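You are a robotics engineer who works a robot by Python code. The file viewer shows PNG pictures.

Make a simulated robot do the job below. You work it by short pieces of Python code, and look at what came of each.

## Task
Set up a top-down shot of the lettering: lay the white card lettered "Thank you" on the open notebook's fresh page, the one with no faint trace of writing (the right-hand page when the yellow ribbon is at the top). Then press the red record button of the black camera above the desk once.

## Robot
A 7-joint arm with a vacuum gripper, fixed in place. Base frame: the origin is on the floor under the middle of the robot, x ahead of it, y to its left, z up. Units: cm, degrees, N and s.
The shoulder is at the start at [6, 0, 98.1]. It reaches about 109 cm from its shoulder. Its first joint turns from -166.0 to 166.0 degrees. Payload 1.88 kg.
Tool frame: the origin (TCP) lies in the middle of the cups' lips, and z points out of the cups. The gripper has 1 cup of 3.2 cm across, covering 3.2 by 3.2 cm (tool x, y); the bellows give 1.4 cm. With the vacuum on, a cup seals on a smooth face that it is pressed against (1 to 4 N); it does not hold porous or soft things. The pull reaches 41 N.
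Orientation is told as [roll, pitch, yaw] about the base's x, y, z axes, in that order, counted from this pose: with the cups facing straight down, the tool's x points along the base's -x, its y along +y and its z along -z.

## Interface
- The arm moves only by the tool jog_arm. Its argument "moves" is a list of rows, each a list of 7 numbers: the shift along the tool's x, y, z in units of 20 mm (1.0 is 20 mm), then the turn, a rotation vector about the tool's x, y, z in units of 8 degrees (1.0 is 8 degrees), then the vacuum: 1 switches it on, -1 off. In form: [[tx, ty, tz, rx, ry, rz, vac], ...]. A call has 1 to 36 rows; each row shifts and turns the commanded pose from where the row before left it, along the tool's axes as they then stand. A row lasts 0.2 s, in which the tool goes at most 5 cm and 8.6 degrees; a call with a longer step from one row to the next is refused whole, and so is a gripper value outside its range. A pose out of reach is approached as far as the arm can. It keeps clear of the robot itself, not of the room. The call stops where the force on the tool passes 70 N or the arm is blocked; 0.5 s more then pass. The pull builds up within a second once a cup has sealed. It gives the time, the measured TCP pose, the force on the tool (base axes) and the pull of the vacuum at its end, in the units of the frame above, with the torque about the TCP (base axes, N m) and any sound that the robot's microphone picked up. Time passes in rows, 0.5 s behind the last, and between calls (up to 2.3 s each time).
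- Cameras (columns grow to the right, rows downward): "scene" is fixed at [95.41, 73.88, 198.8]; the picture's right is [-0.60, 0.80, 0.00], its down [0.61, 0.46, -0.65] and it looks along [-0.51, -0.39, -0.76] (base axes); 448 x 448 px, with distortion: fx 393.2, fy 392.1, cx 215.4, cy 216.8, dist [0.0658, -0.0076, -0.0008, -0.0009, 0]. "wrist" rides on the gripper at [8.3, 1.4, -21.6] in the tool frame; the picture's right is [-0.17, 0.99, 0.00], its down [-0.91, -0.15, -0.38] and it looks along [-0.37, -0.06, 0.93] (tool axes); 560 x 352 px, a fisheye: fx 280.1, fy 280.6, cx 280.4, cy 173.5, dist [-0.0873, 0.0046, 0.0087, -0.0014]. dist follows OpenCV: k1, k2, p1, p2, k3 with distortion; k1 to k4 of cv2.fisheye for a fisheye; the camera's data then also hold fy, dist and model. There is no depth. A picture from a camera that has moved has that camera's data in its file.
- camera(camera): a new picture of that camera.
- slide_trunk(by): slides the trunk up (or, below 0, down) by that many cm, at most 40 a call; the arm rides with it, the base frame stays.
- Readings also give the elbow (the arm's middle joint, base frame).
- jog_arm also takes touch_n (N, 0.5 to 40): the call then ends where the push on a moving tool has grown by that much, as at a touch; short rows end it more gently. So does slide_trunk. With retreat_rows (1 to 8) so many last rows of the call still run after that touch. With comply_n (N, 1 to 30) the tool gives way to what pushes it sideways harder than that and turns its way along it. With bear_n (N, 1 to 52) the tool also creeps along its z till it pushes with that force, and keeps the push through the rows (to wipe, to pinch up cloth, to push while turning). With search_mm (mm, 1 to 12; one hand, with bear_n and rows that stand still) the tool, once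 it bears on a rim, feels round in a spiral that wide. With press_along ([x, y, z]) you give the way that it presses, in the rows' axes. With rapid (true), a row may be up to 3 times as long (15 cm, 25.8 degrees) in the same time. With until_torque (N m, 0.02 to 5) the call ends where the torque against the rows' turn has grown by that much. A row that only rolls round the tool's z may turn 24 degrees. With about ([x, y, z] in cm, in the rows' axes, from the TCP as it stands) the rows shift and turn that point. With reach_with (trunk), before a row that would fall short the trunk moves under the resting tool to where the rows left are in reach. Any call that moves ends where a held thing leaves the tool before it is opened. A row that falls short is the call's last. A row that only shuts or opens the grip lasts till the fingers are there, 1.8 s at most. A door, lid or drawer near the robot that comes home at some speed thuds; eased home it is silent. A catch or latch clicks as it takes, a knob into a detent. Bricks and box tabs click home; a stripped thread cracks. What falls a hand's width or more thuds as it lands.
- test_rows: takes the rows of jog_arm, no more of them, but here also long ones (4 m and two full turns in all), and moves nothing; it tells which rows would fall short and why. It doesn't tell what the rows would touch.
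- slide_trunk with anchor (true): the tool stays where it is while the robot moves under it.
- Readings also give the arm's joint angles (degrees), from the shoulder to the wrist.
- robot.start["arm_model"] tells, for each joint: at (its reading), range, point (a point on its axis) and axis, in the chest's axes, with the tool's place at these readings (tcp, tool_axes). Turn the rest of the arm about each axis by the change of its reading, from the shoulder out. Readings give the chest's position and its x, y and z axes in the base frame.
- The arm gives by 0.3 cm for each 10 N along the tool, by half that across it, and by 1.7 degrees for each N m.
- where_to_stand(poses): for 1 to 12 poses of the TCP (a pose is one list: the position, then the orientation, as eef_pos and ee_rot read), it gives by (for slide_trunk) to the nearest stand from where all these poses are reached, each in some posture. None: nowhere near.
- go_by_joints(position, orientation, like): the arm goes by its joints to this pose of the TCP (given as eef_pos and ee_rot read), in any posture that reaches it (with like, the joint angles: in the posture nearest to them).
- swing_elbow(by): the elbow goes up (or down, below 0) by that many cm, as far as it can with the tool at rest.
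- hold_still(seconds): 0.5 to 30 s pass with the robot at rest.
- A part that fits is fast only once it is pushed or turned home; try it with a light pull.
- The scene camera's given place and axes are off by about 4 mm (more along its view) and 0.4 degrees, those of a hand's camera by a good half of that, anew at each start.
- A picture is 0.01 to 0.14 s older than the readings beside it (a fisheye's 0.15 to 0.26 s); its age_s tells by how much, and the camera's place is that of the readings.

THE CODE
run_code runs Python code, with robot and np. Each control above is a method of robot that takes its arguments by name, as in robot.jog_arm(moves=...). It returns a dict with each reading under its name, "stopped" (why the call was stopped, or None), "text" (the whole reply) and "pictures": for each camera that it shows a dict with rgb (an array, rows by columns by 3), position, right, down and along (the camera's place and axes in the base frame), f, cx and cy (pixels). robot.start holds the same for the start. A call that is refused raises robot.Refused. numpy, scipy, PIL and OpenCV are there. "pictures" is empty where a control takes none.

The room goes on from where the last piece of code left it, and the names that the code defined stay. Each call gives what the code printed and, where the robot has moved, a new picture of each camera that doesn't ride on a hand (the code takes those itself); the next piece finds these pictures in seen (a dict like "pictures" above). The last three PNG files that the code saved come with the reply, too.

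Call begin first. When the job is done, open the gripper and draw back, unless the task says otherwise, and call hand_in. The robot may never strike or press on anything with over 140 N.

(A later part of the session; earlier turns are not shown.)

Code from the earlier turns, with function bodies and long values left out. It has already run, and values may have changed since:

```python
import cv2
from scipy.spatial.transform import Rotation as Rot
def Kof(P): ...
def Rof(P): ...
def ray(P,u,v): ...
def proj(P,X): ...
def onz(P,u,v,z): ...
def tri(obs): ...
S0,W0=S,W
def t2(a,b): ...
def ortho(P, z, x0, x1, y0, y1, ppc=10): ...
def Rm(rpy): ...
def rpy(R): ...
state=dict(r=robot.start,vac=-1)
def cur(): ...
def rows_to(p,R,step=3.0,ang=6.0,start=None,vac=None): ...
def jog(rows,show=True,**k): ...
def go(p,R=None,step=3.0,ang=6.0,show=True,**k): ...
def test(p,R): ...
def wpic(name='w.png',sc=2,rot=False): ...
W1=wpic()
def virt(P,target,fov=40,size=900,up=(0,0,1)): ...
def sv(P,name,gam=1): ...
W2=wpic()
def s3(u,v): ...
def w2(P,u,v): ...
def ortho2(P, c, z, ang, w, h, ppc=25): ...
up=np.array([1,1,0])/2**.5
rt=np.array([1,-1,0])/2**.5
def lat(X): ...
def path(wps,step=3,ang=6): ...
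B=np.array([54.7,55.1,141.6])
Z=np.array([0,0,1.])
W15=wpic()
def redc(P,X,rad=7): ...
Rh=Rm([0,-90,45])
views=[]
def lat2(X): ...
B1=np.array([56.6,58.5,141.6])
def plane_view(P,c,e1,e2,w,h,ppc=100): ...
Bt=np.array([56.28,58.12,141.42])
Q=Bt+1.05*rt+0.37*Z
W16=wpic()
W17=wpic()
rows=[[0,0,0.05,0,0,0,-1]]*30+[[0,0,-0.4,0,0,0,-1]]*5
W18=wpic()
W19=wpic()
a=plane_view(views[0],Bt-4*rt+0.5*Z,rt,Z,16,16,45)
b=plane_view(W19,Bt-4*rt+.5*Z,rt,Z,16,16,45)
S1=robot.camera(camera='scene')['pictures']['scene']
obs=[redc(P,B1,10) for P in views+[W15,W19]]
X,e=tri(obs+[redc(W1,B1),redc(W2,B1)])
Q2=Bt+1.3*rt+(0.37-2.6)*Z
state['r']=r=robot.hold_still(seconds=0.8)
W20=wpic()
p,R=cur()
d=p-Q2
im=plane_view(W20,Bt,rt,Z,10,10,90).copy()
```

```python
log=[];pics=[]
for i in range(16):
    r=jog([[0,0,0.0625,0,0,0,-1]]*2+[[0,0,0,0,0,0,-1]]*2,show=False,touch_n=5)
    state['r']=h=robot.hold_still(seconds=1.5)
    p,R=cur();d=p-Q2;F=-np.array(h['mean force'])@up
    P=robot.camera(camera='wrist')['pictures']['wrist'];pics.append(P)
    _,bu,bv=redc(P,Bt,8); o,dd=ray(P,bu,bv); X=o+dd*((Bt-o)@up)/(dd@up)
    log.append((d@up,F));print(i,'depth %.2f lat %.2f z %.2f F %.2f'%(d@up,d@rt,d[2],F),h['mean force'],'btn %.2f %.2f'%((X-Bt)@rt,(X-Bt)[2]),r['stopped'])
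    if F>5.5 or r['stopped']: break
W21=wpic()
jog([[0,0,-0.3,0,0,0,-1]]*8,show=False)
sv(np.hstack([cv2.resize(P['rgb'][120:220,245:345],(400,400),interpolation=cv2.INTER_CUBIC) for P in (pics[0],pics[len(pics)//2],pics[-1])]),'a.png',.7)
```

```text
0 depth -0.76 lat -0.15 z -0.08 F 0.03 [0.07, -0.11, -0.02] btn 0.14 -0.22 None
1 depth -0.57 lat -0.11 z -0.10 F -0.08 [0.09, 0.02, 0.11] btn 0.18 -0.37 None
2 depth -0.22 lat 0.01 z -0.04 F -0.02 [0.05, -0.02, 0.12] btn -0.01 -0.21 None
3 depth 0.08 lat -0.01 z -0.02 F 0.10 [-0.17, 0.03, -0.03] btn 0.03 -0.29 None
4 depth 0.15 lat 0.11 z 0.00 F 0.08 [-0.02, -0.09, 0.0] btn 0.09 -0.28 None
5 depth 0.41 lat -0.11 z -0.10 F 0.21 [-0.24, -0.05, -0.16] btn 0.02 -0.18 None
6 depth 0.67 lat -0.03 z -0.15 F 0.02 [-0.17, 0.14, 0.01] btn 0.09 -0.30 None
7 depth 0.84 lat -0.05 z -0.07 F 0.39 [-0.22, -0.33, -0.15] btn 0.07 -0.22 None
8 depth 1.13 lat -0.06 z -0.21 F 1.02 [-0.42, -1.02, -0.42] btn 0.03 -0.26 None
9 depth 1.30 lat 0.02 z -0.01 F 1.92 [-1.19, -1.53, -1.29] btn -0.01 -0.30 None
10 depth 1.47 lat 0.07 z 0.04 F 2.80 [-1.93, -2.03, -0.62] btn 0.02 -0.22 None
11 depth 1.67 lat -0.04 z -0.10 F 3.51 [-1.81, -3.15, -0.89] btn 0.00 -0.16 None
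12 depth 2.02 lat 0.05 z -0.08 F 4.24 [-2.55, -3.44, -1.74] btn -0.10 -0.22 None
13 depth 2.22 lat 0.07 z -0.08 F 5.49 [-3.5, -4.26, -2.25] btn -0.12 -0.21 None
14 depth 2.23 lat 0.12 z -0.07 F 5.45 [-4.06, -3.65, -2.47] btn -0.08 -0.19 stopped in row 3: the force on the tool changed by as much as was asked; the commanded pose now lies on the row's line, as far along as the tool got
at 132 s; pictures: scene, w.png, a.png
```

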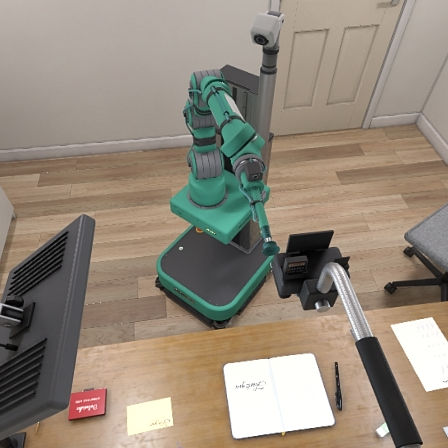

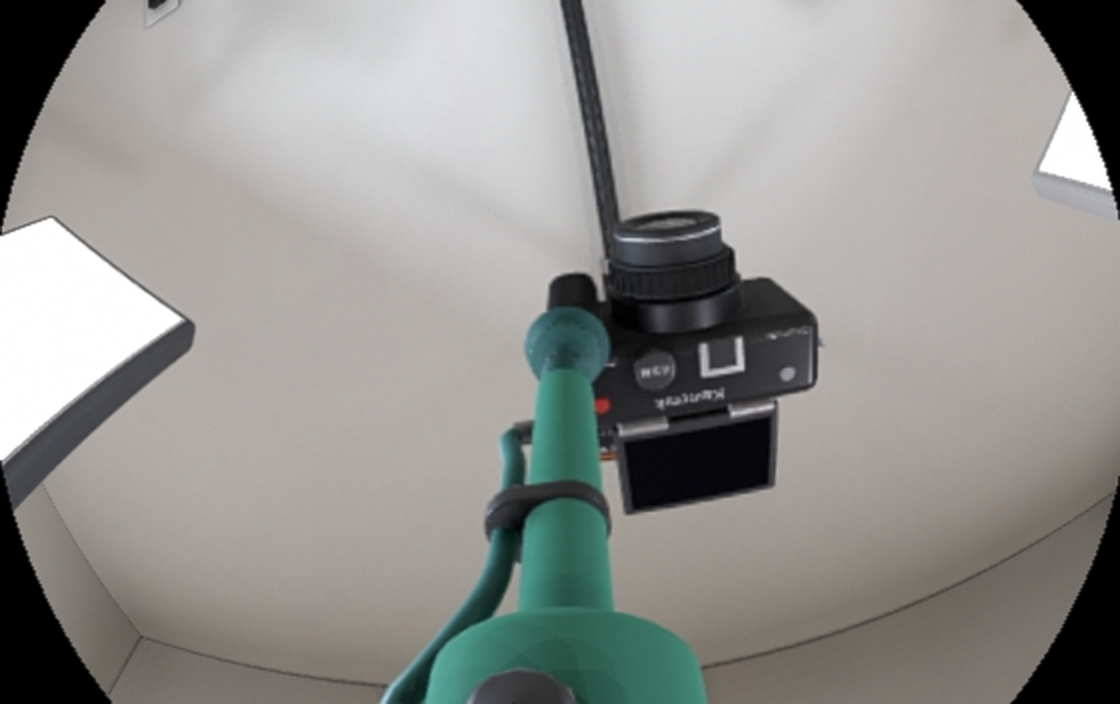

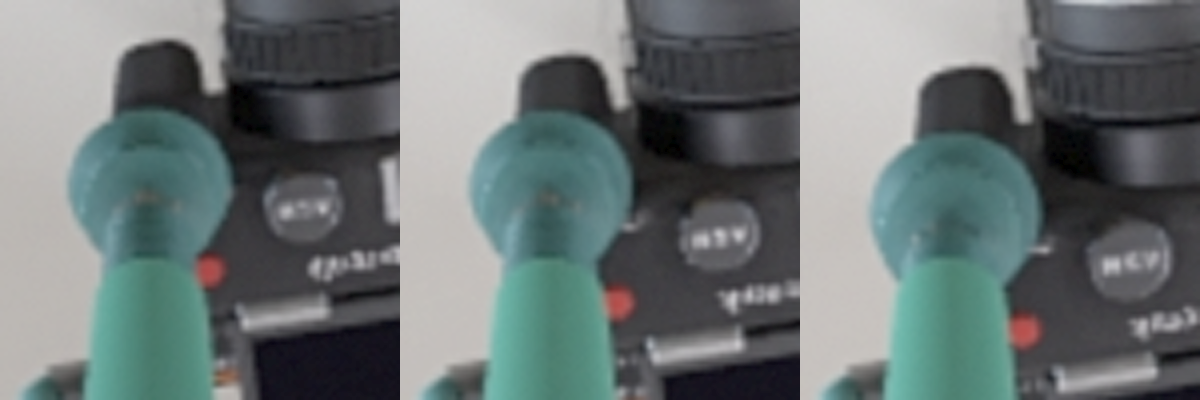

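```python
from scipy.optimize import least_squares
from scipy.ndimage import map_coordinates,gaussian_filter
ref=pics[7]
def Rn(P):
    U,_,Vt=np.linalg.svd(Rof(P)); return U@Vt
O=Bt+0.75*up
def pix2plane(P,uv,O=O):
    n=cv2.fisheye.undistortPoints(uv[None].astype(float),Kof(P),np.array(P['dist'],float))[0]
    d=np.c_[n,np.ones(len(n))]@Rn(P); o=np.array(P['position']); return o+d*(((O-o)@up)/(d@up))[:,None]
uu,vv=np.meshgrid(np.arange(280,430),np.arange(130,280)); uv=np.c_[uu.ravel(),vv.ravel()]
XP=pix2plane(ref,uv); a_=(XP-O)@rt; z_=(XP-O)[:,2]
m=((a_<-1.1)&(a_>-9.3)&(z_>-2.2)&(z_<1.6))|((a_<-0.6)&(a_>-7.6)&(z_>=1.6)&(z_<6.1))
XP=XP[m];uvm=uv[m]
def gray(P,s=0.8): return gaussian_filter(P['rgb'].astype(float).mean(2),s)
T=gray(ref)[uvm[:,1],uvm[:,0]]
# tool axis and TCP in camera frame
Rct=np.array([[-0.1672,0.9859,0],[-0.9144,-0.155,-0.374],[-0.3687,-0.0626,0.9274]])
tcp_c=Rct@(-np.array([8.3,1.4,-21.6])); z_c=Rct[:,2]
def withpose(P,x):
    R=Rn(P)@Rot.from_rotvec(np.radians(x[3:6])).as_matrix().T
    Q=dict(P); tc=np.array(P['position'])+Rn(P).T@tcp_c+x[:3]
    Q['position']=tc-R.T@tcp_c; Q['right'],Q['down'],Q['along']=R; return Q,tc
def fitpose(P):
    x=np.r_[np.zeros(6),1,0]
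    for s in (2.0,0.8):
        G=gray(P,s);Tt=gray(ref,s)[uvm[:,1],uvm[:,0]]
        def f(x):
            q=proj(withpose(P,x)[0],XP); return np.r_[(map_coordinates(G,[q[:,1],q[:,0]],order=3,prefilter=True)*x[6]+x[7]-Tt)/8,x[3:6]/0.15]
        x=least_squares(f,x,diff_step=None,x_scale=[.1,.1,.1,.1,.1,.1,.01,1],max_nfev=15).x
    return withpose(P,x)+(x,)
def chroma(P): a=P['rgb'].astype(float); return gaussian_filter((a[...,1]+a[...,2])/2-a[...,0],0.6)
def lip(P):
    C=chroma(P); es=[]
    for an in np.radians(np.arange(-75,76,5)):
        rr=np.arange(8,28,0.1); u=282.3+rr*np.sin(an); v=168-rr*np.cos(an)
        c=map_coordinates(C,[v,u],order=1); hi=np.median(c[:25]); lo=np.median(c[-25:])
        k=np.where(c>(hi+lo)/2)[0].max(); es.append((u[k],v[k]))
    es=np.array(es)
    # fit lip circle: centre = tcp_c + off - c*z_c
    n=cv2.fisheye.undistortPoints(es[None],Kof(P),np.array(P['dist'],float))[0]; d=np.c_[n,np.ones(len(n))]@Rct # tool axes
    o=np.array([8.3,1.4,-21.6])
    def res(c,cx,cy,r): X=o+d*((-c-o[2])/d[:,2])[:,None]; return np.hypot(X[:,0]-cx,X[:,1]-cy)-r
    return res
rs=[lip(P) for P in pics[:7]]
c0=least_squares(lambda y:np.concatenate([r(0,*y) for r in rs]),[.3,0,1.6],loss='soft_l1',f_scale=.03).x;print(c0)
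def comp(P): r=lip(P); return least_squares(lambda y:r(y[0],*c0),[0.],loss='soft_l1',f_scale=.03).x[0]
for i,P in enumerate(pics):
    Qp,tc,x=fitpose(P); c=comp(P); D=(tc-Bt)@up
    print(i,'read %.2f img %.3f comp %.3f F %.2f lipdepth %.3f  byF %.3f'%(log[i][0],D,c,log[i][1],D-c,D-log[i][1]/3.9),x[:6])
```

```text
[0.25 0.16 1.72]
0 read -0.76 img -0.765 comp -0.000 F 0.03 lipdepth -0.765  byF -0.772 [-0.08  0.05  0.03  0.07  0.03 -0.2 ]
1 read -0.57 img -0.520 comp -0.021 F -0.08 lipdepth -0.499  byF -0.500 [-0.16 -0.01  0.12  0.04 -0.05 -0.21]
2 read -0.22 img -0.226 comp -0.010 F -0.02 lipdepth -0.216  byF -0.220 [ 0.11 -0.02  0.04  0.17  0.   -0.16]
3 read 0.08 img -0.034 comp 0.004 F 0.10 lipdepth -0.039  byF -0.060 [ 0.   -0.07  0.06  0.01  0.06 -0.09]
4 read 0.15 img 0.141 comp 0.000 F 0.08 lipdepth 0.141  byF 0.121 [-0.09 -0.1   0.02 -0.05  0.13 -0.1 ]
5 read 0.41 img 0.488 comp 0.011 F 0.21 lipdepth 0.477  byF 0.435 [-0.01 -0.03 -0.05  0.08  0.07 -0.1 ]
6 read 0.67 img 0.703 comp 0.016 F 0.02 lipdepth 0.687  byF 0.697 [-0.03  0.02  0.07 -0.04 -0.13  0.04]
7 read 0.84 img 0.882 comp 0.169 F 0.39 lipdepth 0.712  byF 0.782 [0. 0. 0. 0. 0. 0.]
8 read 1.13 img 1.101 comp 0.572 F 1.02 lipdepth 0.529  byF 0.840 [-0.01 -0.09  0.    0.02 -0.04  0.03]
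9 read 1.30 img 1.203 comp 0.691 F 1.92 lipdepth 0.512  byF 0.710 [-0.07 -0.22  0.   -0.26  0.29 -0.06]
10 read 1.47 img 1.446 comp 0.881 F 2.80 lipdepth 0.565  byF 0.728 [-0.01 -0.13 -0.05 -0.12  0.21  0.14]
11 read 1.67 img 1.689 comp 1.068 F 3.51 lipdepth 0.621  byF 0.790 [ 0.04 -0.06 -0.08  0.01  0.15  0.08]
12 read 2.02 img 1.889 comp 1.230 F 4.24 lipdepth 0.659  byF 0.803 [ 0.1  -0.14 -0.04  0.05  0.16  0.19]
13 read 2.22 img 2.150 comp 1.455 F 5.49 lipdepth 0.695  byF 0.743 [ 0.06 -0.22 -0.1   0.04  0.19  0.05]
14 read 2.23 img 2.131 comp 1.460 F 5.45 lipdepth 0.670  byF 0.733 [ 0.02 -0.22 -0.12  0.01  0.32 -0.01]
at 132 s; pictures: none, as the robot has not moved
```

```python
fits=[fitpose(P) for P in pics]
def red(a): a=a.astype(float); return a[...,0]-(a[...,1]+a[...,2])/2
Bc=Bt+0.5*up
ims=[plane_view(f[0],Bc+0.6*rt-0.8*Z,rt,Z,5,6,50) for f in fits]
sv(np.vstack([np.hstack(ims[5:10]),np.hstack(ims[10:15])]),'a.png',.7)
def edges(Pf):
    im=plane_view(Pf,Bc,rt,Z,2,2,100); Rr=red(im)
    m=np.clip(Rr-30,0,None); yy,xx=np.mgrid[:200,:200]
    return Rr,(m*xx).sum()/m.sum(),(m*yy).sum()/m.sum()
E=[edges(f[0]) for f in fits]
cx,cy=np.mean([e[1] for e in E]),np.mean([e[2] for e in E]);print(cx,cy)
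def prof(Rr,cx=cx):
    pr=Rr[:,int(cx)-22:int(cx)+2].mean(1); k=pr.argmax(); h=pr.max()/2
    t=np.where(pr[:k]<h)[0].max(); b=k+np.where(pr[k:]<h)[0].min()
    return t+(h-pr[t])/(pr[t+1]-pr[t]), b-1+(pr[b-1]-h)/(pr[b-1]-pr[b]),pr.max()
for e in E: print(np.round(prof(e[0]),1))
```

```text
108.31774952874572 95.91555165496142
[ 63.3 127.7  92.6]
[ 63.7 126.8  94.1]
[ 63.3 125.7  89. ]
[ 62.5 128.4 100.4]
[ 64.9 126.1  94.4]
[ 64.4 127.6  94.4]
[ 64.9 128.3  89.1]
[ 64.8 127.6  98.5]
[ 64.7 128.9  92.6]
[ 64.6 124.2  92.2]
[ 66.4 126.3  85.7]
[ 66.7 127.7  94.1]
[ 66.8 127.2  89.1]
[ 67.3 127.7  88.2]
[ 65.3 125.6  98.8]
at 132 s; pictures: a.png
```

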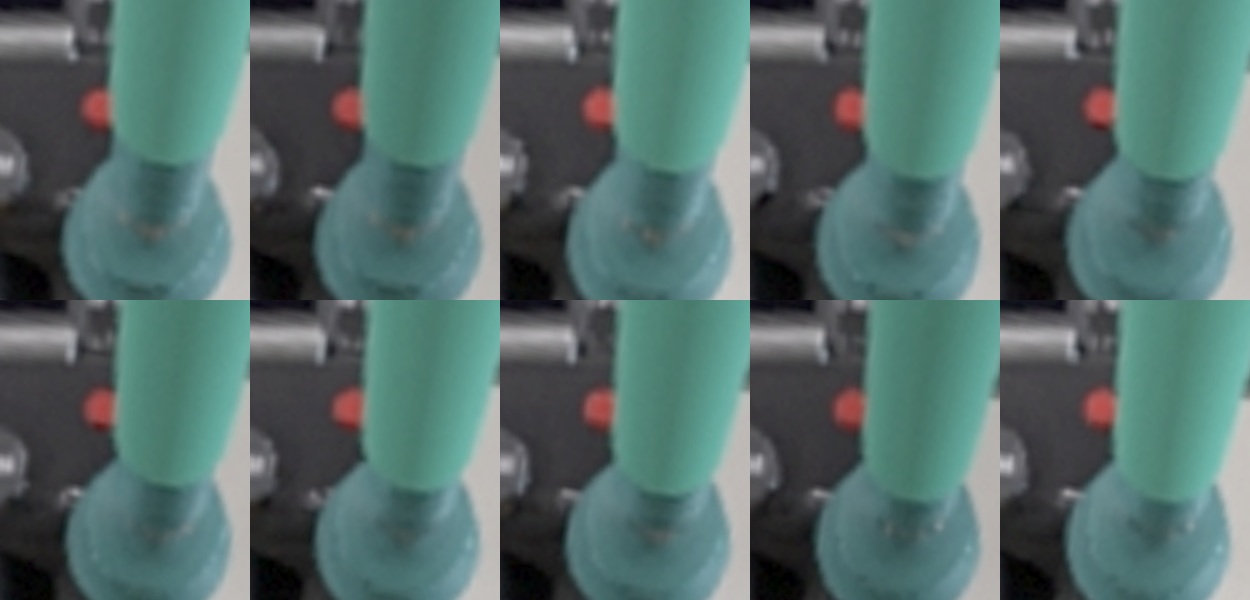

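```python
Q3=Bt+2.25*rt+(0.37-1.9)*Z
go(Q3-2.0*up,Rh,step=0.4,show=False)
go(Q3+0.2*up,Rh,step=0.25,show=False,touch_n=3)
state['r']=h=robot.hold_still(seconds=1)
def measure(sec=3):
    state['r']=h=robot.hold_still(seconds=sec)
    P=robot.camera(camera='wrist')['pictures']['wrist']; Sx=robot.camera(camera='scene')['pictures']['scene']
    Pf,tc,x=fitpose(P); d=tc-Bt; F=-np.array(h['mean force'])@up; c=comp(P)
    print('read %.2f | img depth %.3f lat %.2f z %.2f | F %.2f side %.2f %.2f | comp %.3f byF %.3f'%((cur()[0]-Bt)@up,d@up,d@rt,d[2],F,np.array(h['mean force'])@rt,h['mean force'][2],c,d@up-F/3.9))
    return dict(P=P,Pf=Pf,tc=tc,F=F,c=c,S=Sx)
M=[measure()]
for i in range(5):
    r=jog([[0,0,0.06,0,0,0,-1]]*3+[[0,0,0,0,0,0,-1]]*2,show=False,touch_n=6)
    M.append(measure())
    if M[-1]['F']>4 or r['stopped']: break
jog([[0,0,-0.3,0,0,0,-1]]*6,show=False)
sv(np.vstack([np.hstack([cv2.resize(m_['P']['rgb'][140:215,250:320],(280,300),interpolation=cv2.INTER_CUBIC) for m_ in M]),np.hstack([cv2.resize(m_['S']['rgb'][232:277,255:297],(280,300),interpolation=cv2.INTER_CUBIC) for m_ in M])]),'a.png',.7)
```

```text
read 0.11 | img depth 0.046 lat 2.41 z -1.48 | F -0.05 side -0.04 0.07 | comp 0.049 byF 0.059
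read 0.52 | img depth 0.555 lat 2.40 z -1.42 | F 0.08 side -0.19 -0.04 | comp 0.083 byF 0.535
read 0.81 | img depth 0.797 lat 2.42 z -1.49 | F 0.34 side 0.08 -0.17 | comp 0.174 byF 0.710
read 1.13 | img depth 1.122 lat 2.47 z -1.53 | F 1.29 side 0.33 -0.22 | comp 0.556 byF 0.790
read 1.52 | img depth 1.464 lat 2.52 z -1.47 | F 2.48 side 0.63 -1.54 | comp 0.700 byF 0.827
read 1.84 | img depth 1.738 lat 2.56 z -1.52 | F 3.53 side 1.18 -2.55 | comp 1.083 byF 0.834
at 162 s; pictures: scene, a.png
```

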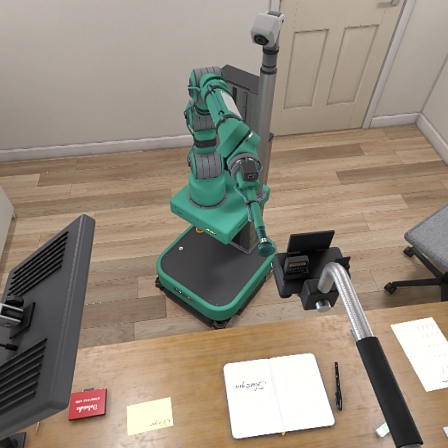

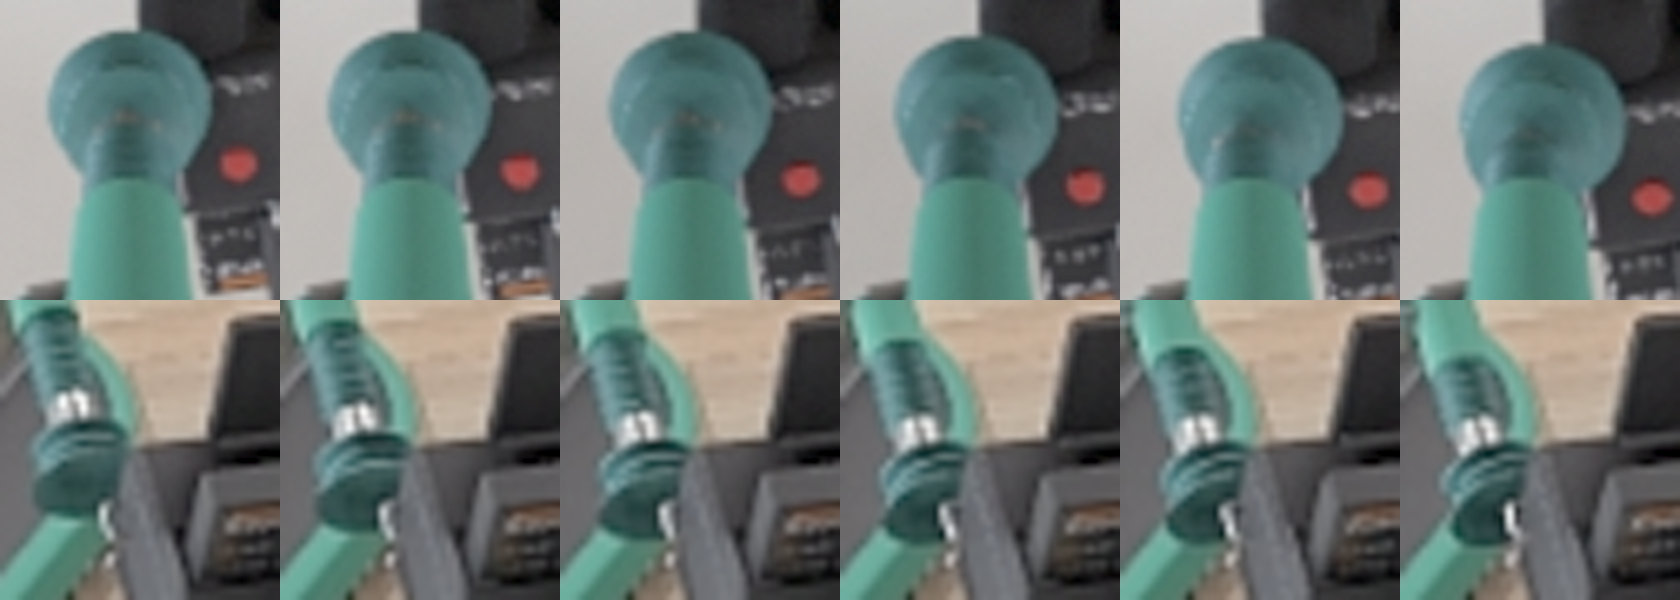

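```python
Q4=Bt+0.6*rt+(0.37-0.3)*Z
go(Q4-1.5*up,Rh,step=0.4,show=False)
go(Q4+0.0*up,Rh,step=0.15,show=False,touch_n=3)
N=[measure(8)]
def stepin(d=0.1,sec=8):
    jog([[0,0,d/4,0,0,0,-1]]*2+[[0,0,0,0,0,0,-1]]*2,show=False)
    N.append(measure(sec))
for i in range(5):
    stepin(0.1)
    if N[-1]['F']>0.2: break
sv(plane_view(N[-1]['Pf'],Bc,rt,Z,10,8,80),'a.png',.7)
```

```text
read -0.09 | img depth -0.053 lat 0.79 z -0.03 | F -0.06 side 0.01 -0.11 | comp -0.030 byF -0.039
read -0.10 | img depth -0.049 lat 0.79 z -0.03 | F 0.03 side 0.08 -0.01 | comp -0.029 byF -0.056
read 0.16 | img depth 0.108 lat 0.80 z -0.03 | F -0.10 side 0.04 -0.04 | comp -0.028 byF 0.133
read 0.25 | img depth 0.227 lat 0.77 z -0.03 | F -0.03 side 0.11 0.14 | comp -0.018 byF 0.234
read 0.35 | img depth 0.286 lat 0.79 z -0.05 | F -0.10 side 0.07 -0.08 | comp -0.020 byF 0.312
read 0.49 | img depth 0.403 lat 0.79 z 0.01 | F 0.04 side -0.01 0.01 | comp -0.018 byF 0.392
at 218 s; pictures: scene, a.png
```

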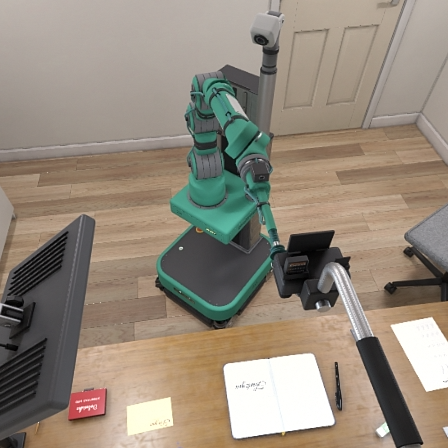

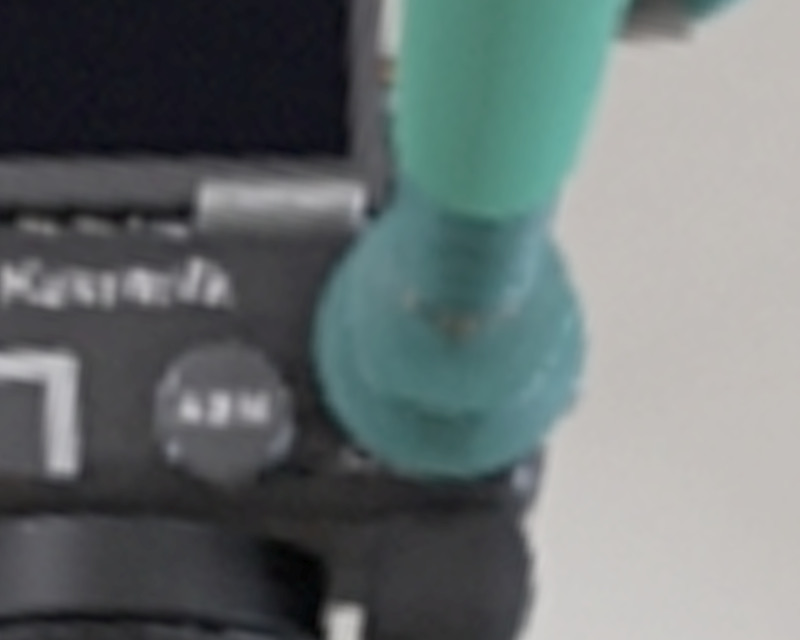

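```python
for i in range(5):
    stepin(0.07,12)
    if N[-1]['F']>0.2 or N[-1]['c']>0.04: break
```

```text
read 0.47 | img depth 0.465 lat 0.81 z -0.01 | F -0.05 side 0.11 0.03 | comp 0.005 byF 0.477
read 0.49 | img depth 0.621 lat 0.82 z -0.00 | F -0.02 side 0.05 0.05 | comp 0.001 byF 0.627
read 0.53 | img depth 0.687 lat 0.73 z 0.02 | F 0.00 side 0.03 -0.08 | comp 0.057 byF 0.687
at 257 s; pictures: scene
```

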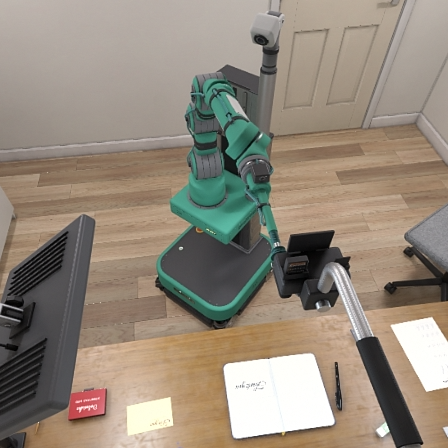

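```python
for i in range(4):
    stepin(0.07,12)
    if N[-1]['F']>0.2: break
sv(np.hstack([plane_view(n['Pf'],Bc-1*rt,rt,Z,8,8,60) for n in (N[0],N[5],N[-1])]),'a.png',.7)
```

```text
read 0.74 | img depth 0.782 lat 0.74 z 0.04 | F -0.01 side 0.02 0.03 | comp 0.087 byF 0.784
read 0.73 | img depth 0.888 lat 0.75 z 0.03 | F 0.06 side 0.04 -0.06 | comp 0.104 byF 0.872
read 0.86 | img depth 0.959 lat 0.75 z 0.02 | F 0.38 side -0.03 0.07 | comp 0.179 byF 0.862
at 296 s; pictures: scene, a.png
```

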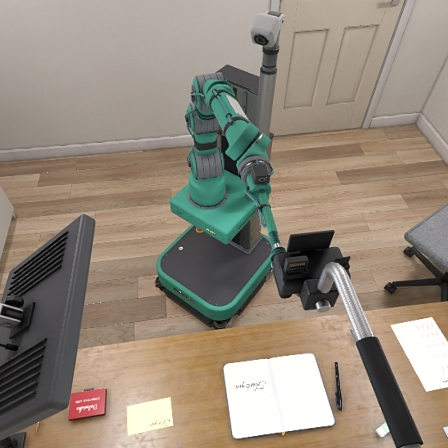

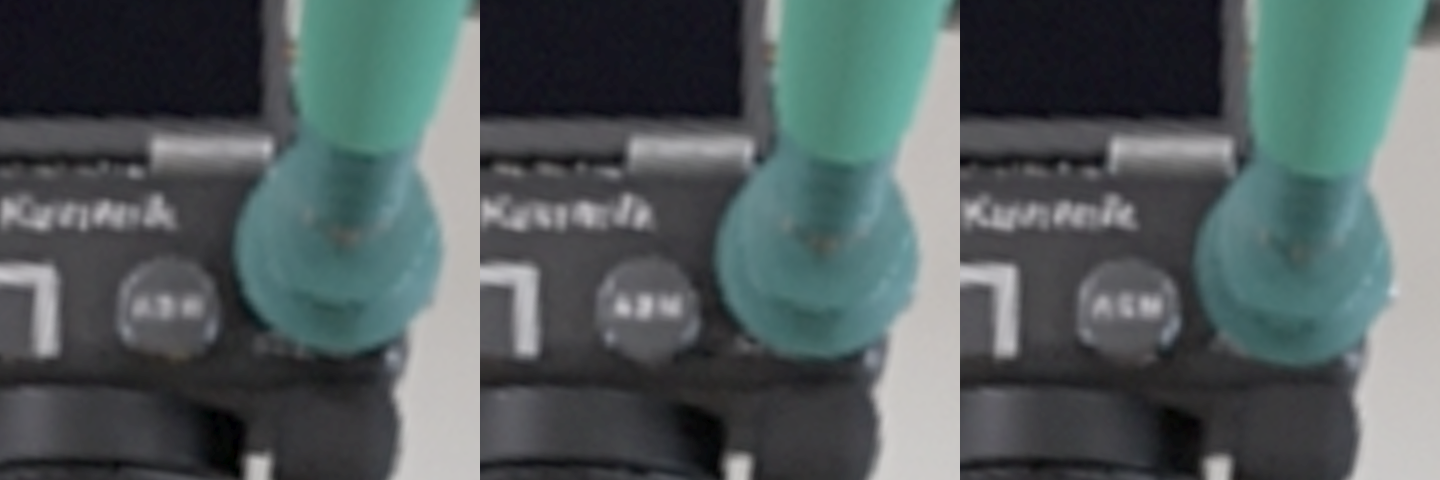

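```python
print('reading now',(cur()[0]-Bt)@rt,(cur()[0]-Bt)[2])
jog([[0,0,-0.2,0,0,0,-1]]*4,show=False)
XPa=pix2plane(ref,uv); a_=(XPa-O)@rt; z_=(XPa-O)[:,2]
m=((a_<-1.6)&(a_>-9.3)&(z_>-2.2)&(z_<1.6))|((a_<-1.3)&(a_>-7.6)&(z_>=1.6)&(z_<6.1))
XP=XPa[m];uvm=uv[m]
def where(P):
    Pf,tc,x=fitpose(P); d=tc-Bt; return np.array([d@up,d@rt,d[2]]),Pf
for n,P in (('W16',W16),('W17',W17),('W18',W18)): print(n,where(P)[0])
for n in N: print(where(n['P'])[0],round(n['F'],2),round(n['c'],3))
for n in M: print(where(n['P'])[0],round(n['F'],2),round(n['c'],3))
# button centre in the same frame
for P in [M[0]['P'],M[1]['P'],M[2]['P'],W16,W15,views[0],views[1],W19]:
    w,Pf=where(P); o=redc(Pf,Bt+.5*up,8); oo,dd=ray(*o); X=oo+dd*((Bt+.5*up-oo)@up)/(dd@up); print('btn',round((X-Bt)@rt,2),round((X-Bt)[2],2),'dir',dd@rt/(dd@up),dd[2]/(dd@up))
```

```text
reading now 0.671751442127217 -0.05999999999997385
W16 [-3.89  0.93  0.62]
W17 [-0.93  1.16  0.52]
W18 [-1.95  1.12  0.48]
[-0.05  0.79 -0.02] -0.06 -0.03
[-0.05  0.79 -0.03] 0.03 -0.029
[ 0.12  0.79 -0.03] -0.1 -0.028
[ 0.23  0.77 -0.02] -0.03 -0.018
[ 0.27  0.8  -0.05] -0.1 -0.02
[0.41 0.79 0.01] 0.04 -0.018
[ 0.44  0.82 -0.02] -0.05 0.005
[ 0.6   0.82 -0.  ] -0.02 0.001
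[0.68 0.73 0.02] 0.0 0.057
[0.76 0.74 0.04] -0.01 0.087
[0.86 0.75 0.02] 0.06 0.104
[0.92 0.76 0.01] 0.38 0.179
[ 0.03  2.41 -1.49] -0.05 0.049
[ 0.53  2.41 -1.43] 0.08 0.083
[ 0.78  2.42 -1.49] 0.34 0.174
[ 1.1   2.47 -1.54] 1.29 0.556
[ 1.44  2.52 -1.48] 2.48 0.7
[ 1.7   2.57 -1.53] 3.53 1.083
btn 0.17 0.05 dir -0.03635416627172467 0.43089522845855543
btn 0.16 0.05 dir -0.039172938405245376 0.4399355136920651
btn 0.19 0.06 dir -0.038510402682853453 0.44414056745396197
btn 0.01 -0.05 dir 0.02315463254688776 0.2851316717205703
btn 0.1 0.13 dir -0.07052475039186819 0.12235168370889656
btn 0.18 0.15 dir -0.2388393645711732 0.1547187963876125
btn -0.01 0.12 dir 0.25451669519783865 0.1187550904071488
btn 0.18 0.13 dir -0.22644000162076253 0.15361021699424116
at 297 s; pictures: scene
```

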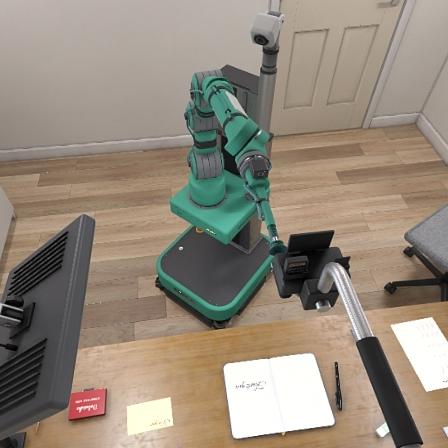

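```python
Q5=Bt+1.07*rt+0.43*Z
go(Q5-0.6*up,Rh,step=0.2,show=False)
go(Q5+0.1*up,Rh,step=0.15,show=False,touch_n=3)
N1=N; N=[measure(6)]
for i in range(10):
    stepin(0.08,6)
    if N[-1]['F']>0.25: break
sv(np.hstack([plane_view(n['Pf'],Bc-1*rt,rt,Z,8,8,60) for n in (N[0],N[-2],N[-1])]),'a.png',.7)
```

```text
read 0.06 | img depth 0.041 lat 1.18 z 0.50 | F 0.01 side 0.01 -0.05 | comp -0.048 byF 0.037
read 0.11 | img depth 0.169 lat 1.19 z 0.49 | F -0.03 side -0.14 0.01 | comp -0.029 byF 0.177
read 0.26 | img depth 0.288 lat 1.19 z 0.50 | F 0.06 side 0.06 0.02 | comp -0.030 byF 0.273
read 0.22 | img depth 0.305 lat 1.23 z 0.47 | F -0.03 side 0.03 -0.01 | comp 0.008 byF 0.312
read 0.22 | img depth 0.291 lat 1.23 z 0.47 | F -0.03 side 0.03 0.13 | comp -0.003 byF 0.299
read 0.47 | img depth 0.451 lat 1.21 z 0.52 | F -0.01 side 0.07 0.01 | comp 0.010 byF 0.455
read 0.47 | img depth 0.446 lat 1.21 z 0.51 | F -0.02 side 0.01 0.01 | comp 0.024 byF 0.452
read 0.44 | img depth 0.569 lat 1.22 z 0.50 | F 0.06 side -0.06 0.03 | comp 0.022 byF 0.555
read 0.64 | img depth 0.694 lat 1.20 z 0.50 | F 0.00 side -0.04 0.00 | comp 0.069 byF 0.694
read 0.72 | img depth 0.800 lat 1.11 z 0.49 | F -0.06 side -0.06 0.06 | comp 0.097 byF 0.814
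read 0.97 | img depth 0.894 lat 1.12 z 0.58 | F 0.23 side -0.02 0.03 | comp 0.110 byF 0.834
at 375 s; pictures: scene, a.png
```

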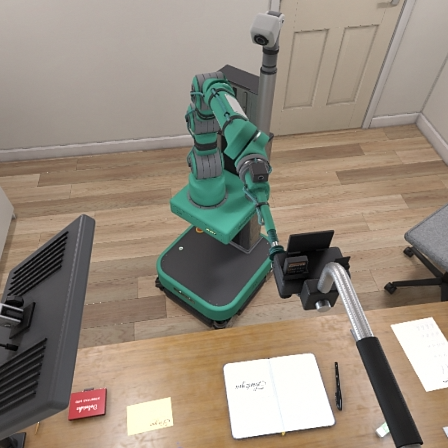

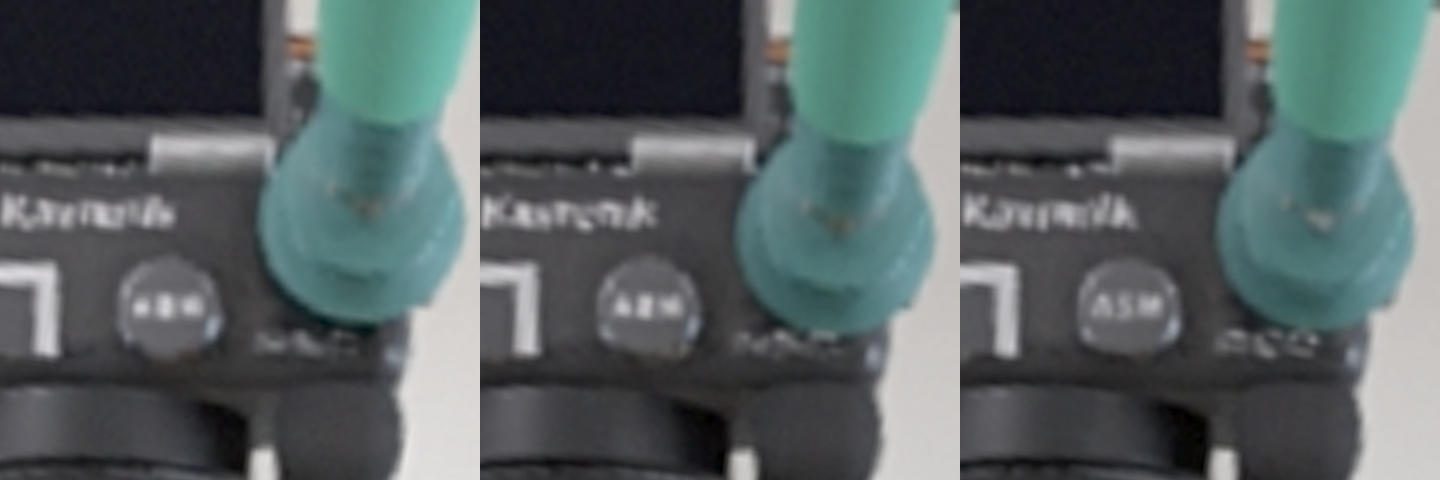

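```python
jog([[0,0,-0.25,0,0,0,-1]]*4,show=False)
go(Bt-7*up+1*rt,Rh,step=1,show=False)
go(Bt-7*up+10*rt+0*Z,Rh,step=1.2,show=False)
r=robot.slide_trunk(by=8);state['r']=r;print(r['text'])
test(Bt+14*up+10*rt+8*Z,Rh)
```

```text
time_s: 382.4
eef_pos: [58.25, 46.06, 149.34]
ee_rot: [-170.4, -90.0, -144.2]
ft_force: [0.3, -0.6, 0.0]
wrist_torque: [0.0, -0.01, 0.01]
pull: 0.0
joint angles: [-38.2, -16.9, 27.9, 71.1, 39.8, 12.2, -45.4]
elbow: [7.5, 1.47, 140.26]
trunk travel left (down, up): [-47.0, 12.0]
chest position: [0.03, 0.05, 102.48]
chest axes: [[1.0, 0.0, 0.0], [0.0, 1.0, -0.0007], [0.0, 0.0007, 1.0]]
stops so far: 1
every row is in reach
at 382 s; pictures: scene
```

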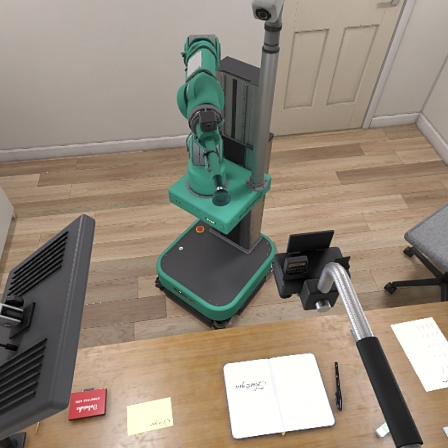

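```python
go(Bt+8*up+10*rt+8*Z,Rh,step=1.0,show=False,touch_n=5)
state['r']=r=robot.hold_still(seconds=0.8);print(r['eef_pos'],r['ft_force'])
W22=wpic()
go(Bt+14*up+10*rt+8*Z,Rh,step=0.7,show=False,touch_n=5)
state['r']=r=robot.hold_still(seconds=0.8);print(r['eef_pos'],r['ft_force'])
W23=wpic()
V22=virt(W22,Bt+.7*up-1*rt,26,700);V23=virt(W23,Bt+.7*up-1*rt,30,700)
sv(np.hstack([V22['rgb'],V23['rgb']]),'a.png',.6)
```

```text
[69.2, 56.91, 149.24] [-1.0, 0.5, 0.2]
[73.39, 60.84, 149.39] [-0.4, -0.2, -0.2]
at 393 s; pictures: scene, w.png, a.png
```

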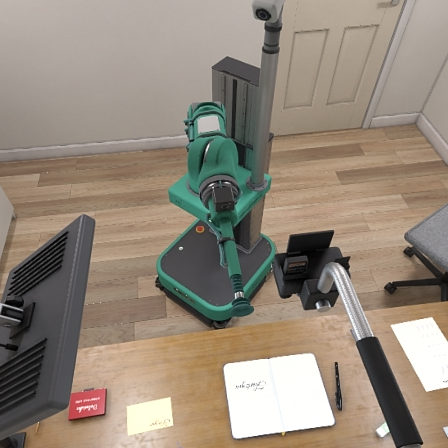

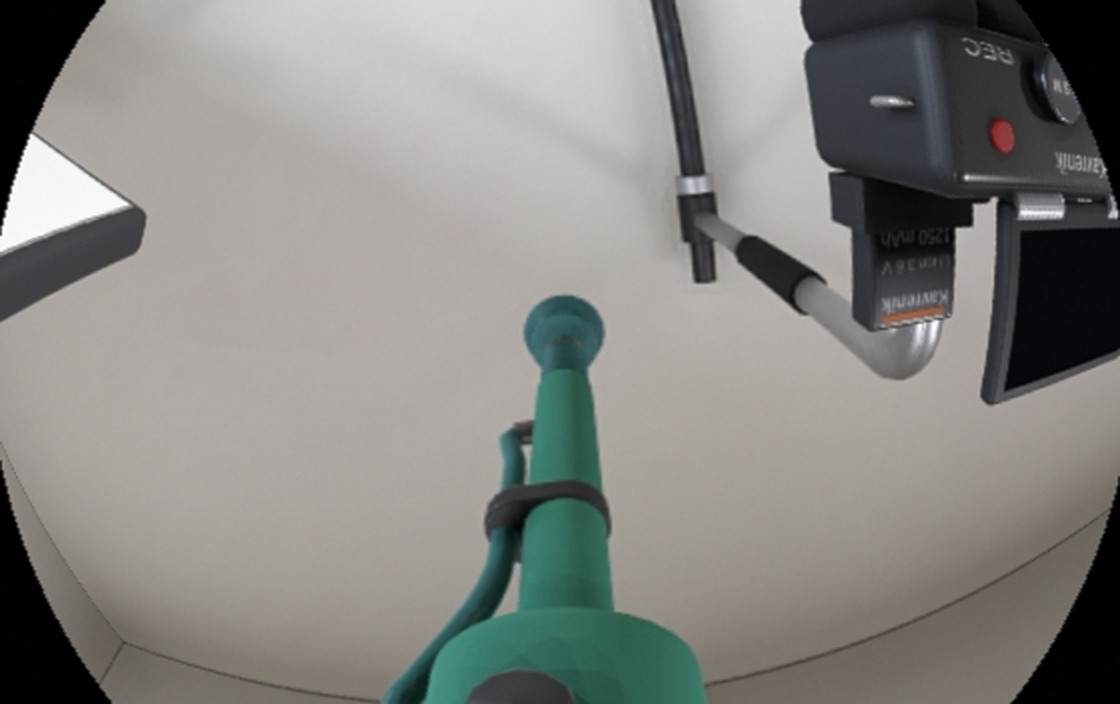

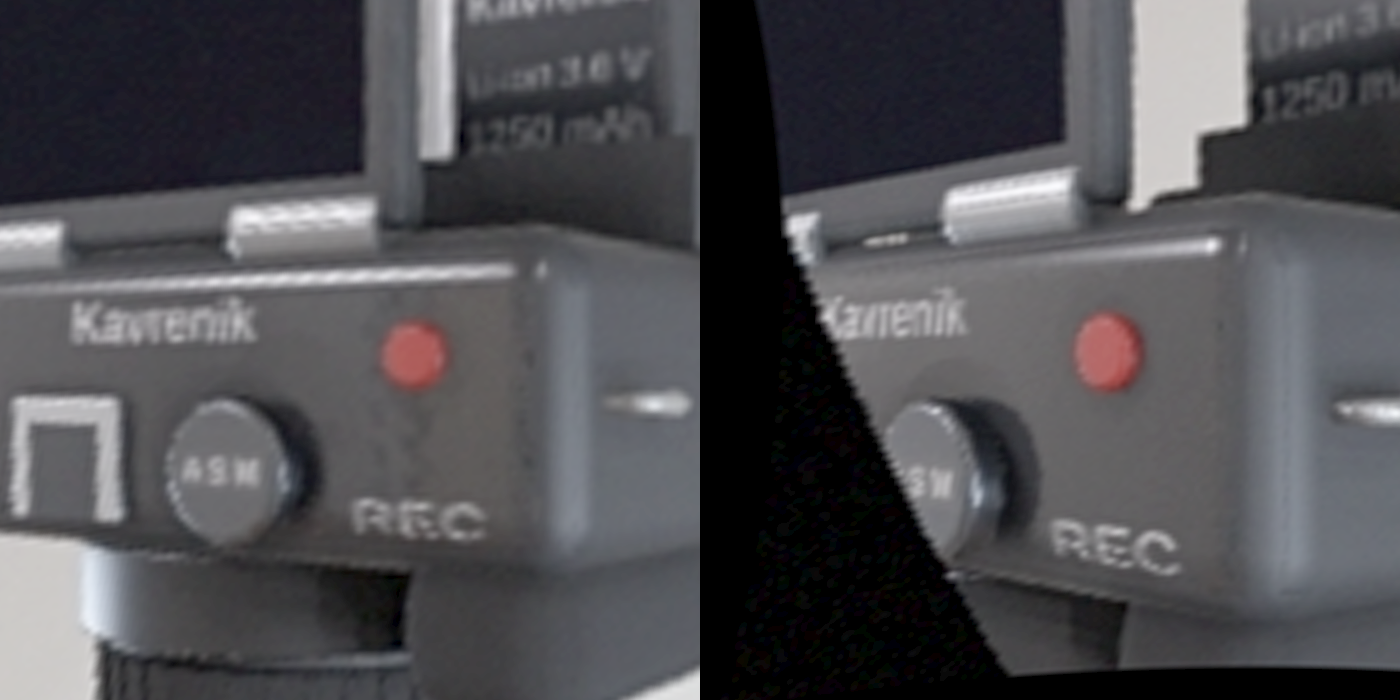

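```python
for n,a,b in [('btn',(411,355),(403,352)),('REC E',(417,521),(416,547)),('k',(245,322),(258,311))]:
    X,e=tri([(V22,*a),(V23,*b)]);print(n,(X-Bt)@up,(X-Bt)@rt,e)
go(Bt-7*up+10*rt+8*Z,Rh,step=1.0,show=False,touch_n=5)
state['r']=robot.slide_trunk(by=-8)
go(Bt-7*up+2.5*rt+0.43*Z,Rh,step=1.0,show=False)
def onset(la,zz,d0=0.15,stop=0.25):
    global N
    Qx=Bt+la*rt+zz*Z
    go(Qx-0.6*up,Rh,step=0.3,show=False,touch_n=3)
    go(Qx+d0*up,Rh,step=0.15,show=False,touch_n=3)
    N=[measure(4)]
    for i in range(12):
        if N[-1]['F']>stop: break
        stepin(0.09,5)
    jog([[0,0,-0.2,0,0,0,-1]]*4,show=False)
    return N
Ta=onset(2.6,0.43)
sv(np.hstack([plane_view(n['Pf'],Bc+1*rt,rt,Z,8,8,60) for n in (Ta[0],Ta[-2],Ta[-1])]),'a.png',.7)
```

```text
btn 0.6068521934353164 -0.13273131556207565 [0.02, 0.02]
REC E 0.8420610214158343 -0.20763719015787538 [0.01, 0.01]
k 0.6729370737482558 -2.461482861136122 [0.04, 0.04]
read 0.14 | img depth 0.171 lat 2.71 z 0.52 | F 0.04 side -0.06 0.03 | comp 0.093 byF 0.162
read 0.18 | img depth 0.253 lat 2.75 z 0.50 | F -0.01 side -0.00 -0.13 | comp 0.109 byF 0.257
read 0.40 | img depth 0.394 lat 2.64 z 0.49 | F -0.01 side -0.06 0.20 | comp 0.117 byF 0.398
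read 0.41 | img depth 0.446 lat 2.70 z 0.55 | F 0.09 side 0.04 -0.14 | comp 0.119 byF 0.423
read 0.41 | img depth 0.445 lat 2.69 z 0.55 | F -0.01 side 0.01 -0.08 | comp 0.116 byF 0.447
read 0.56 | img depth 0.562 lat 2.59 z 0.53 | F -0.04 side -0.02 -0.05 | comp 0.128 byF 0.571
read 0.65 | img depth 0.624 lat 2.63 z 0.51 | F 0.01 side 0.12 -0.05 | comp 0.137 byF 0.622
read 0.68 | img depth 0.734 lat 2.64 z 0.48 | F -0.06 side -0.06 0.06 | comp 0.157 byF 0.750
read 0.76 | img depth 0.849 lat 2.65 z 0.48 | F 0.06 side -0.01 -0.04 | comp 0.187 byF 0.835
read 0.85 | img depth 0.859 lat 2.70 z 0.44 | F 0.10 side 0.08 0.07 | comp 0.221 byF 0.833
read 0.93 | img depth 0.975 lat 2.71 z 0.54 | F 0.44 side 0.00 -0.12 | comp 0.233 byF 0.862
at 476 s; pictures: scene, a.png
```

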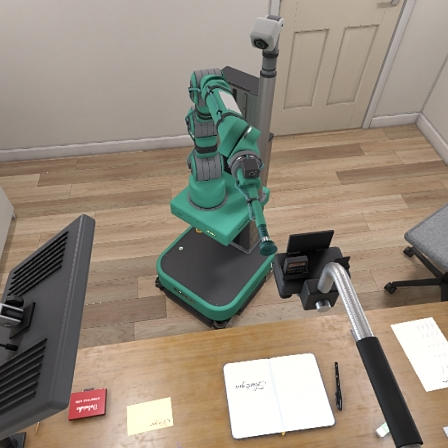

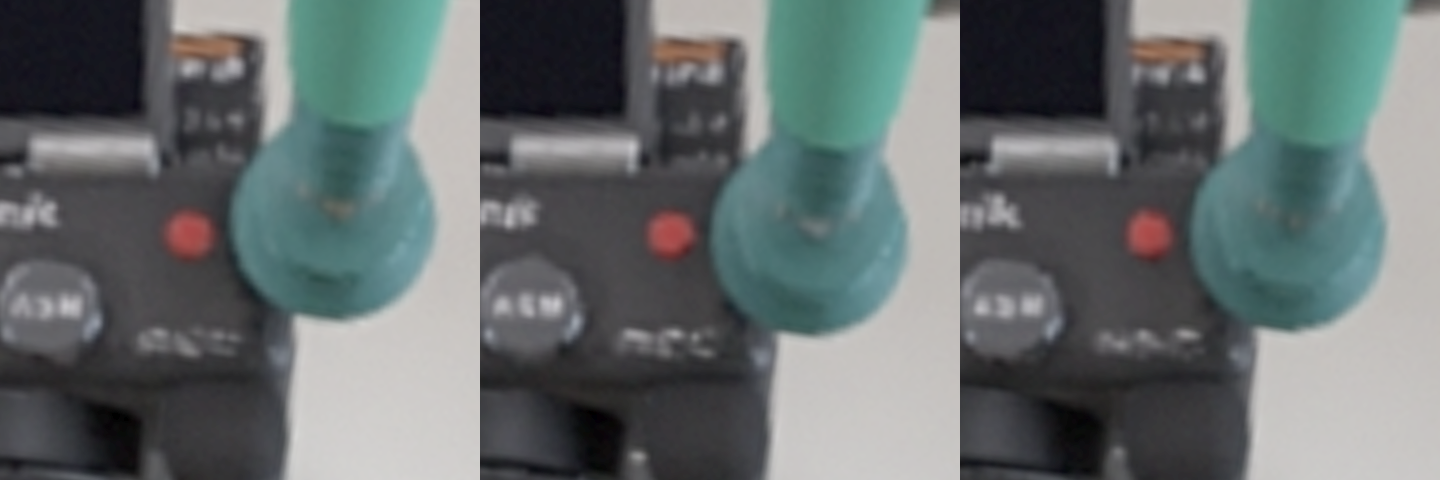

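```python
Tb=onset(1.65,0.43,stop=0.2)
sv(np.hstack([plane_view(n['Pf'],Bc+1*rt,rt,Z,8,8,60) for n in (Tb[0],Tb[-2],Tb[-1])]),'a.png',.7)
```

```text
read 0.08 | img depth 0.170 lat 1.87 z 0.61 | F 0.06 side 0.05 0.06 | comp 0.047 byF 0.154
read 0.18 | img depth 0.168 lat 1.91 z 0.57 | F -0.15 side 0.01 0.02 | comp 0.045 byF 0.206
read 0.30 | img depth 0.320 lat 1.90 z 0.67 | F 0.00 side 0.03 0.07 | comp 0.051 byF 0.320
read 0.38 | img depth 0.418 lat 1.92 z 0.66 | F 0.06 side -0.14 -0.02 | comp 0.068 byF 0.404
read 0.48 | img depth 0.496 lat 1.93 z 0.64 | F -0.10 side -0.01 -0.02 | comp 0.080 byF 0.522
read 0.62 | img depth 0.532 lat 1.97 z 0.56 | F -0.01 side 0.04 0.08 | comp 0.081 byF 0.535
read 0.59 | img depth 0.694 lat 1.86 z 0.56 | F -0.00 side -0.03 -0.18 | comp 0.110 byF 0.694
read 0.67 | img depth 0.731 lat 1.86 z 0.59 | F 0.23 side 0.08 0.16 | comp 0.124 byF 0.671
at 526 s; pictures: scene, a.png
```

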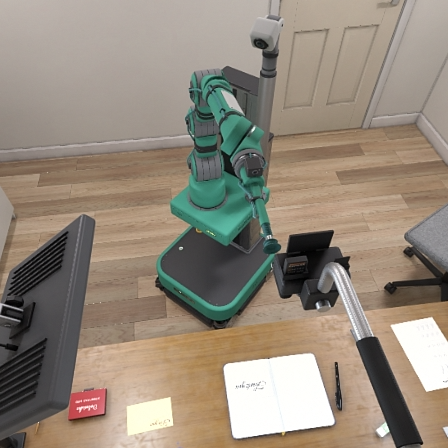

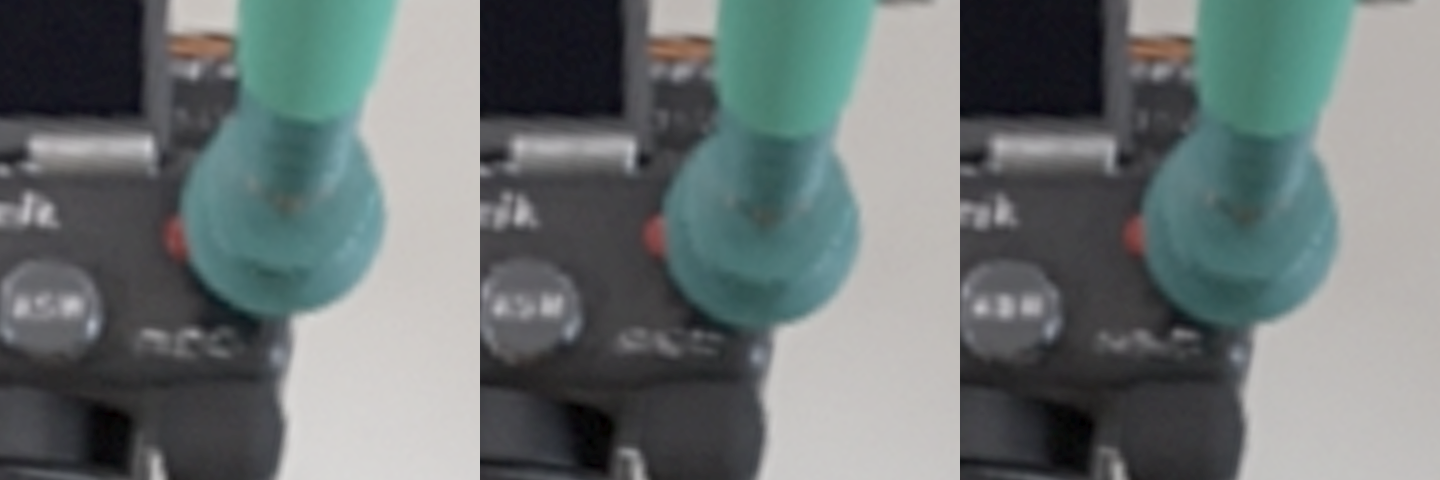

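```python
Tc=onset(1.25,0.40,d0=0.3,stop=0.3)
sv(np.hstack([plane_view(n['Pf'],Bc+1*rt,rt,Z,8,8,60) for n in (Tc[0],Tc[-2],Tc[-1])]),'a.png',.7)
```

```text
read 0.45 | img depth 0.486 lat 1.28 z 0.62 | F 0.06 side -0.02 0.08 | comp 0.005 byF 0.469
read 0.59 | img depth 0.633 lat 1.30 z 0.67 | F -0.06 side 0.05 -0.05 | comp 0.017 byF 0.649
read 0.52 | img depth 0.608 lat 1.35 z 0.62 | F 0.00 side 0.18 0.06 | comp 0.060 byF 0.608
read 0.52 | img depth 0.612 lat 1.35 z 0.62 | F 0.04 side -0.01 0.04 | comp 0.054 byF 0.603
read 0.81 | img depth 0.827 lat 1.24 z 0.64 | F -0.02 side 0.16 -0.15 | comp 0.064 byF 0.832
read 0.80 | img depth 0.838 lat 1.26 z 0.60 | F 0.14 side -0.07 -0.03 | comp 0.067 byF 0.802
read 1.00 | img depth 0.917 lat 1.26 z 0.62 | F 0.32 side 0.01 0.09 | comp 0.089 byF 0.836
at 569 s; pictures: scene, a.png
```

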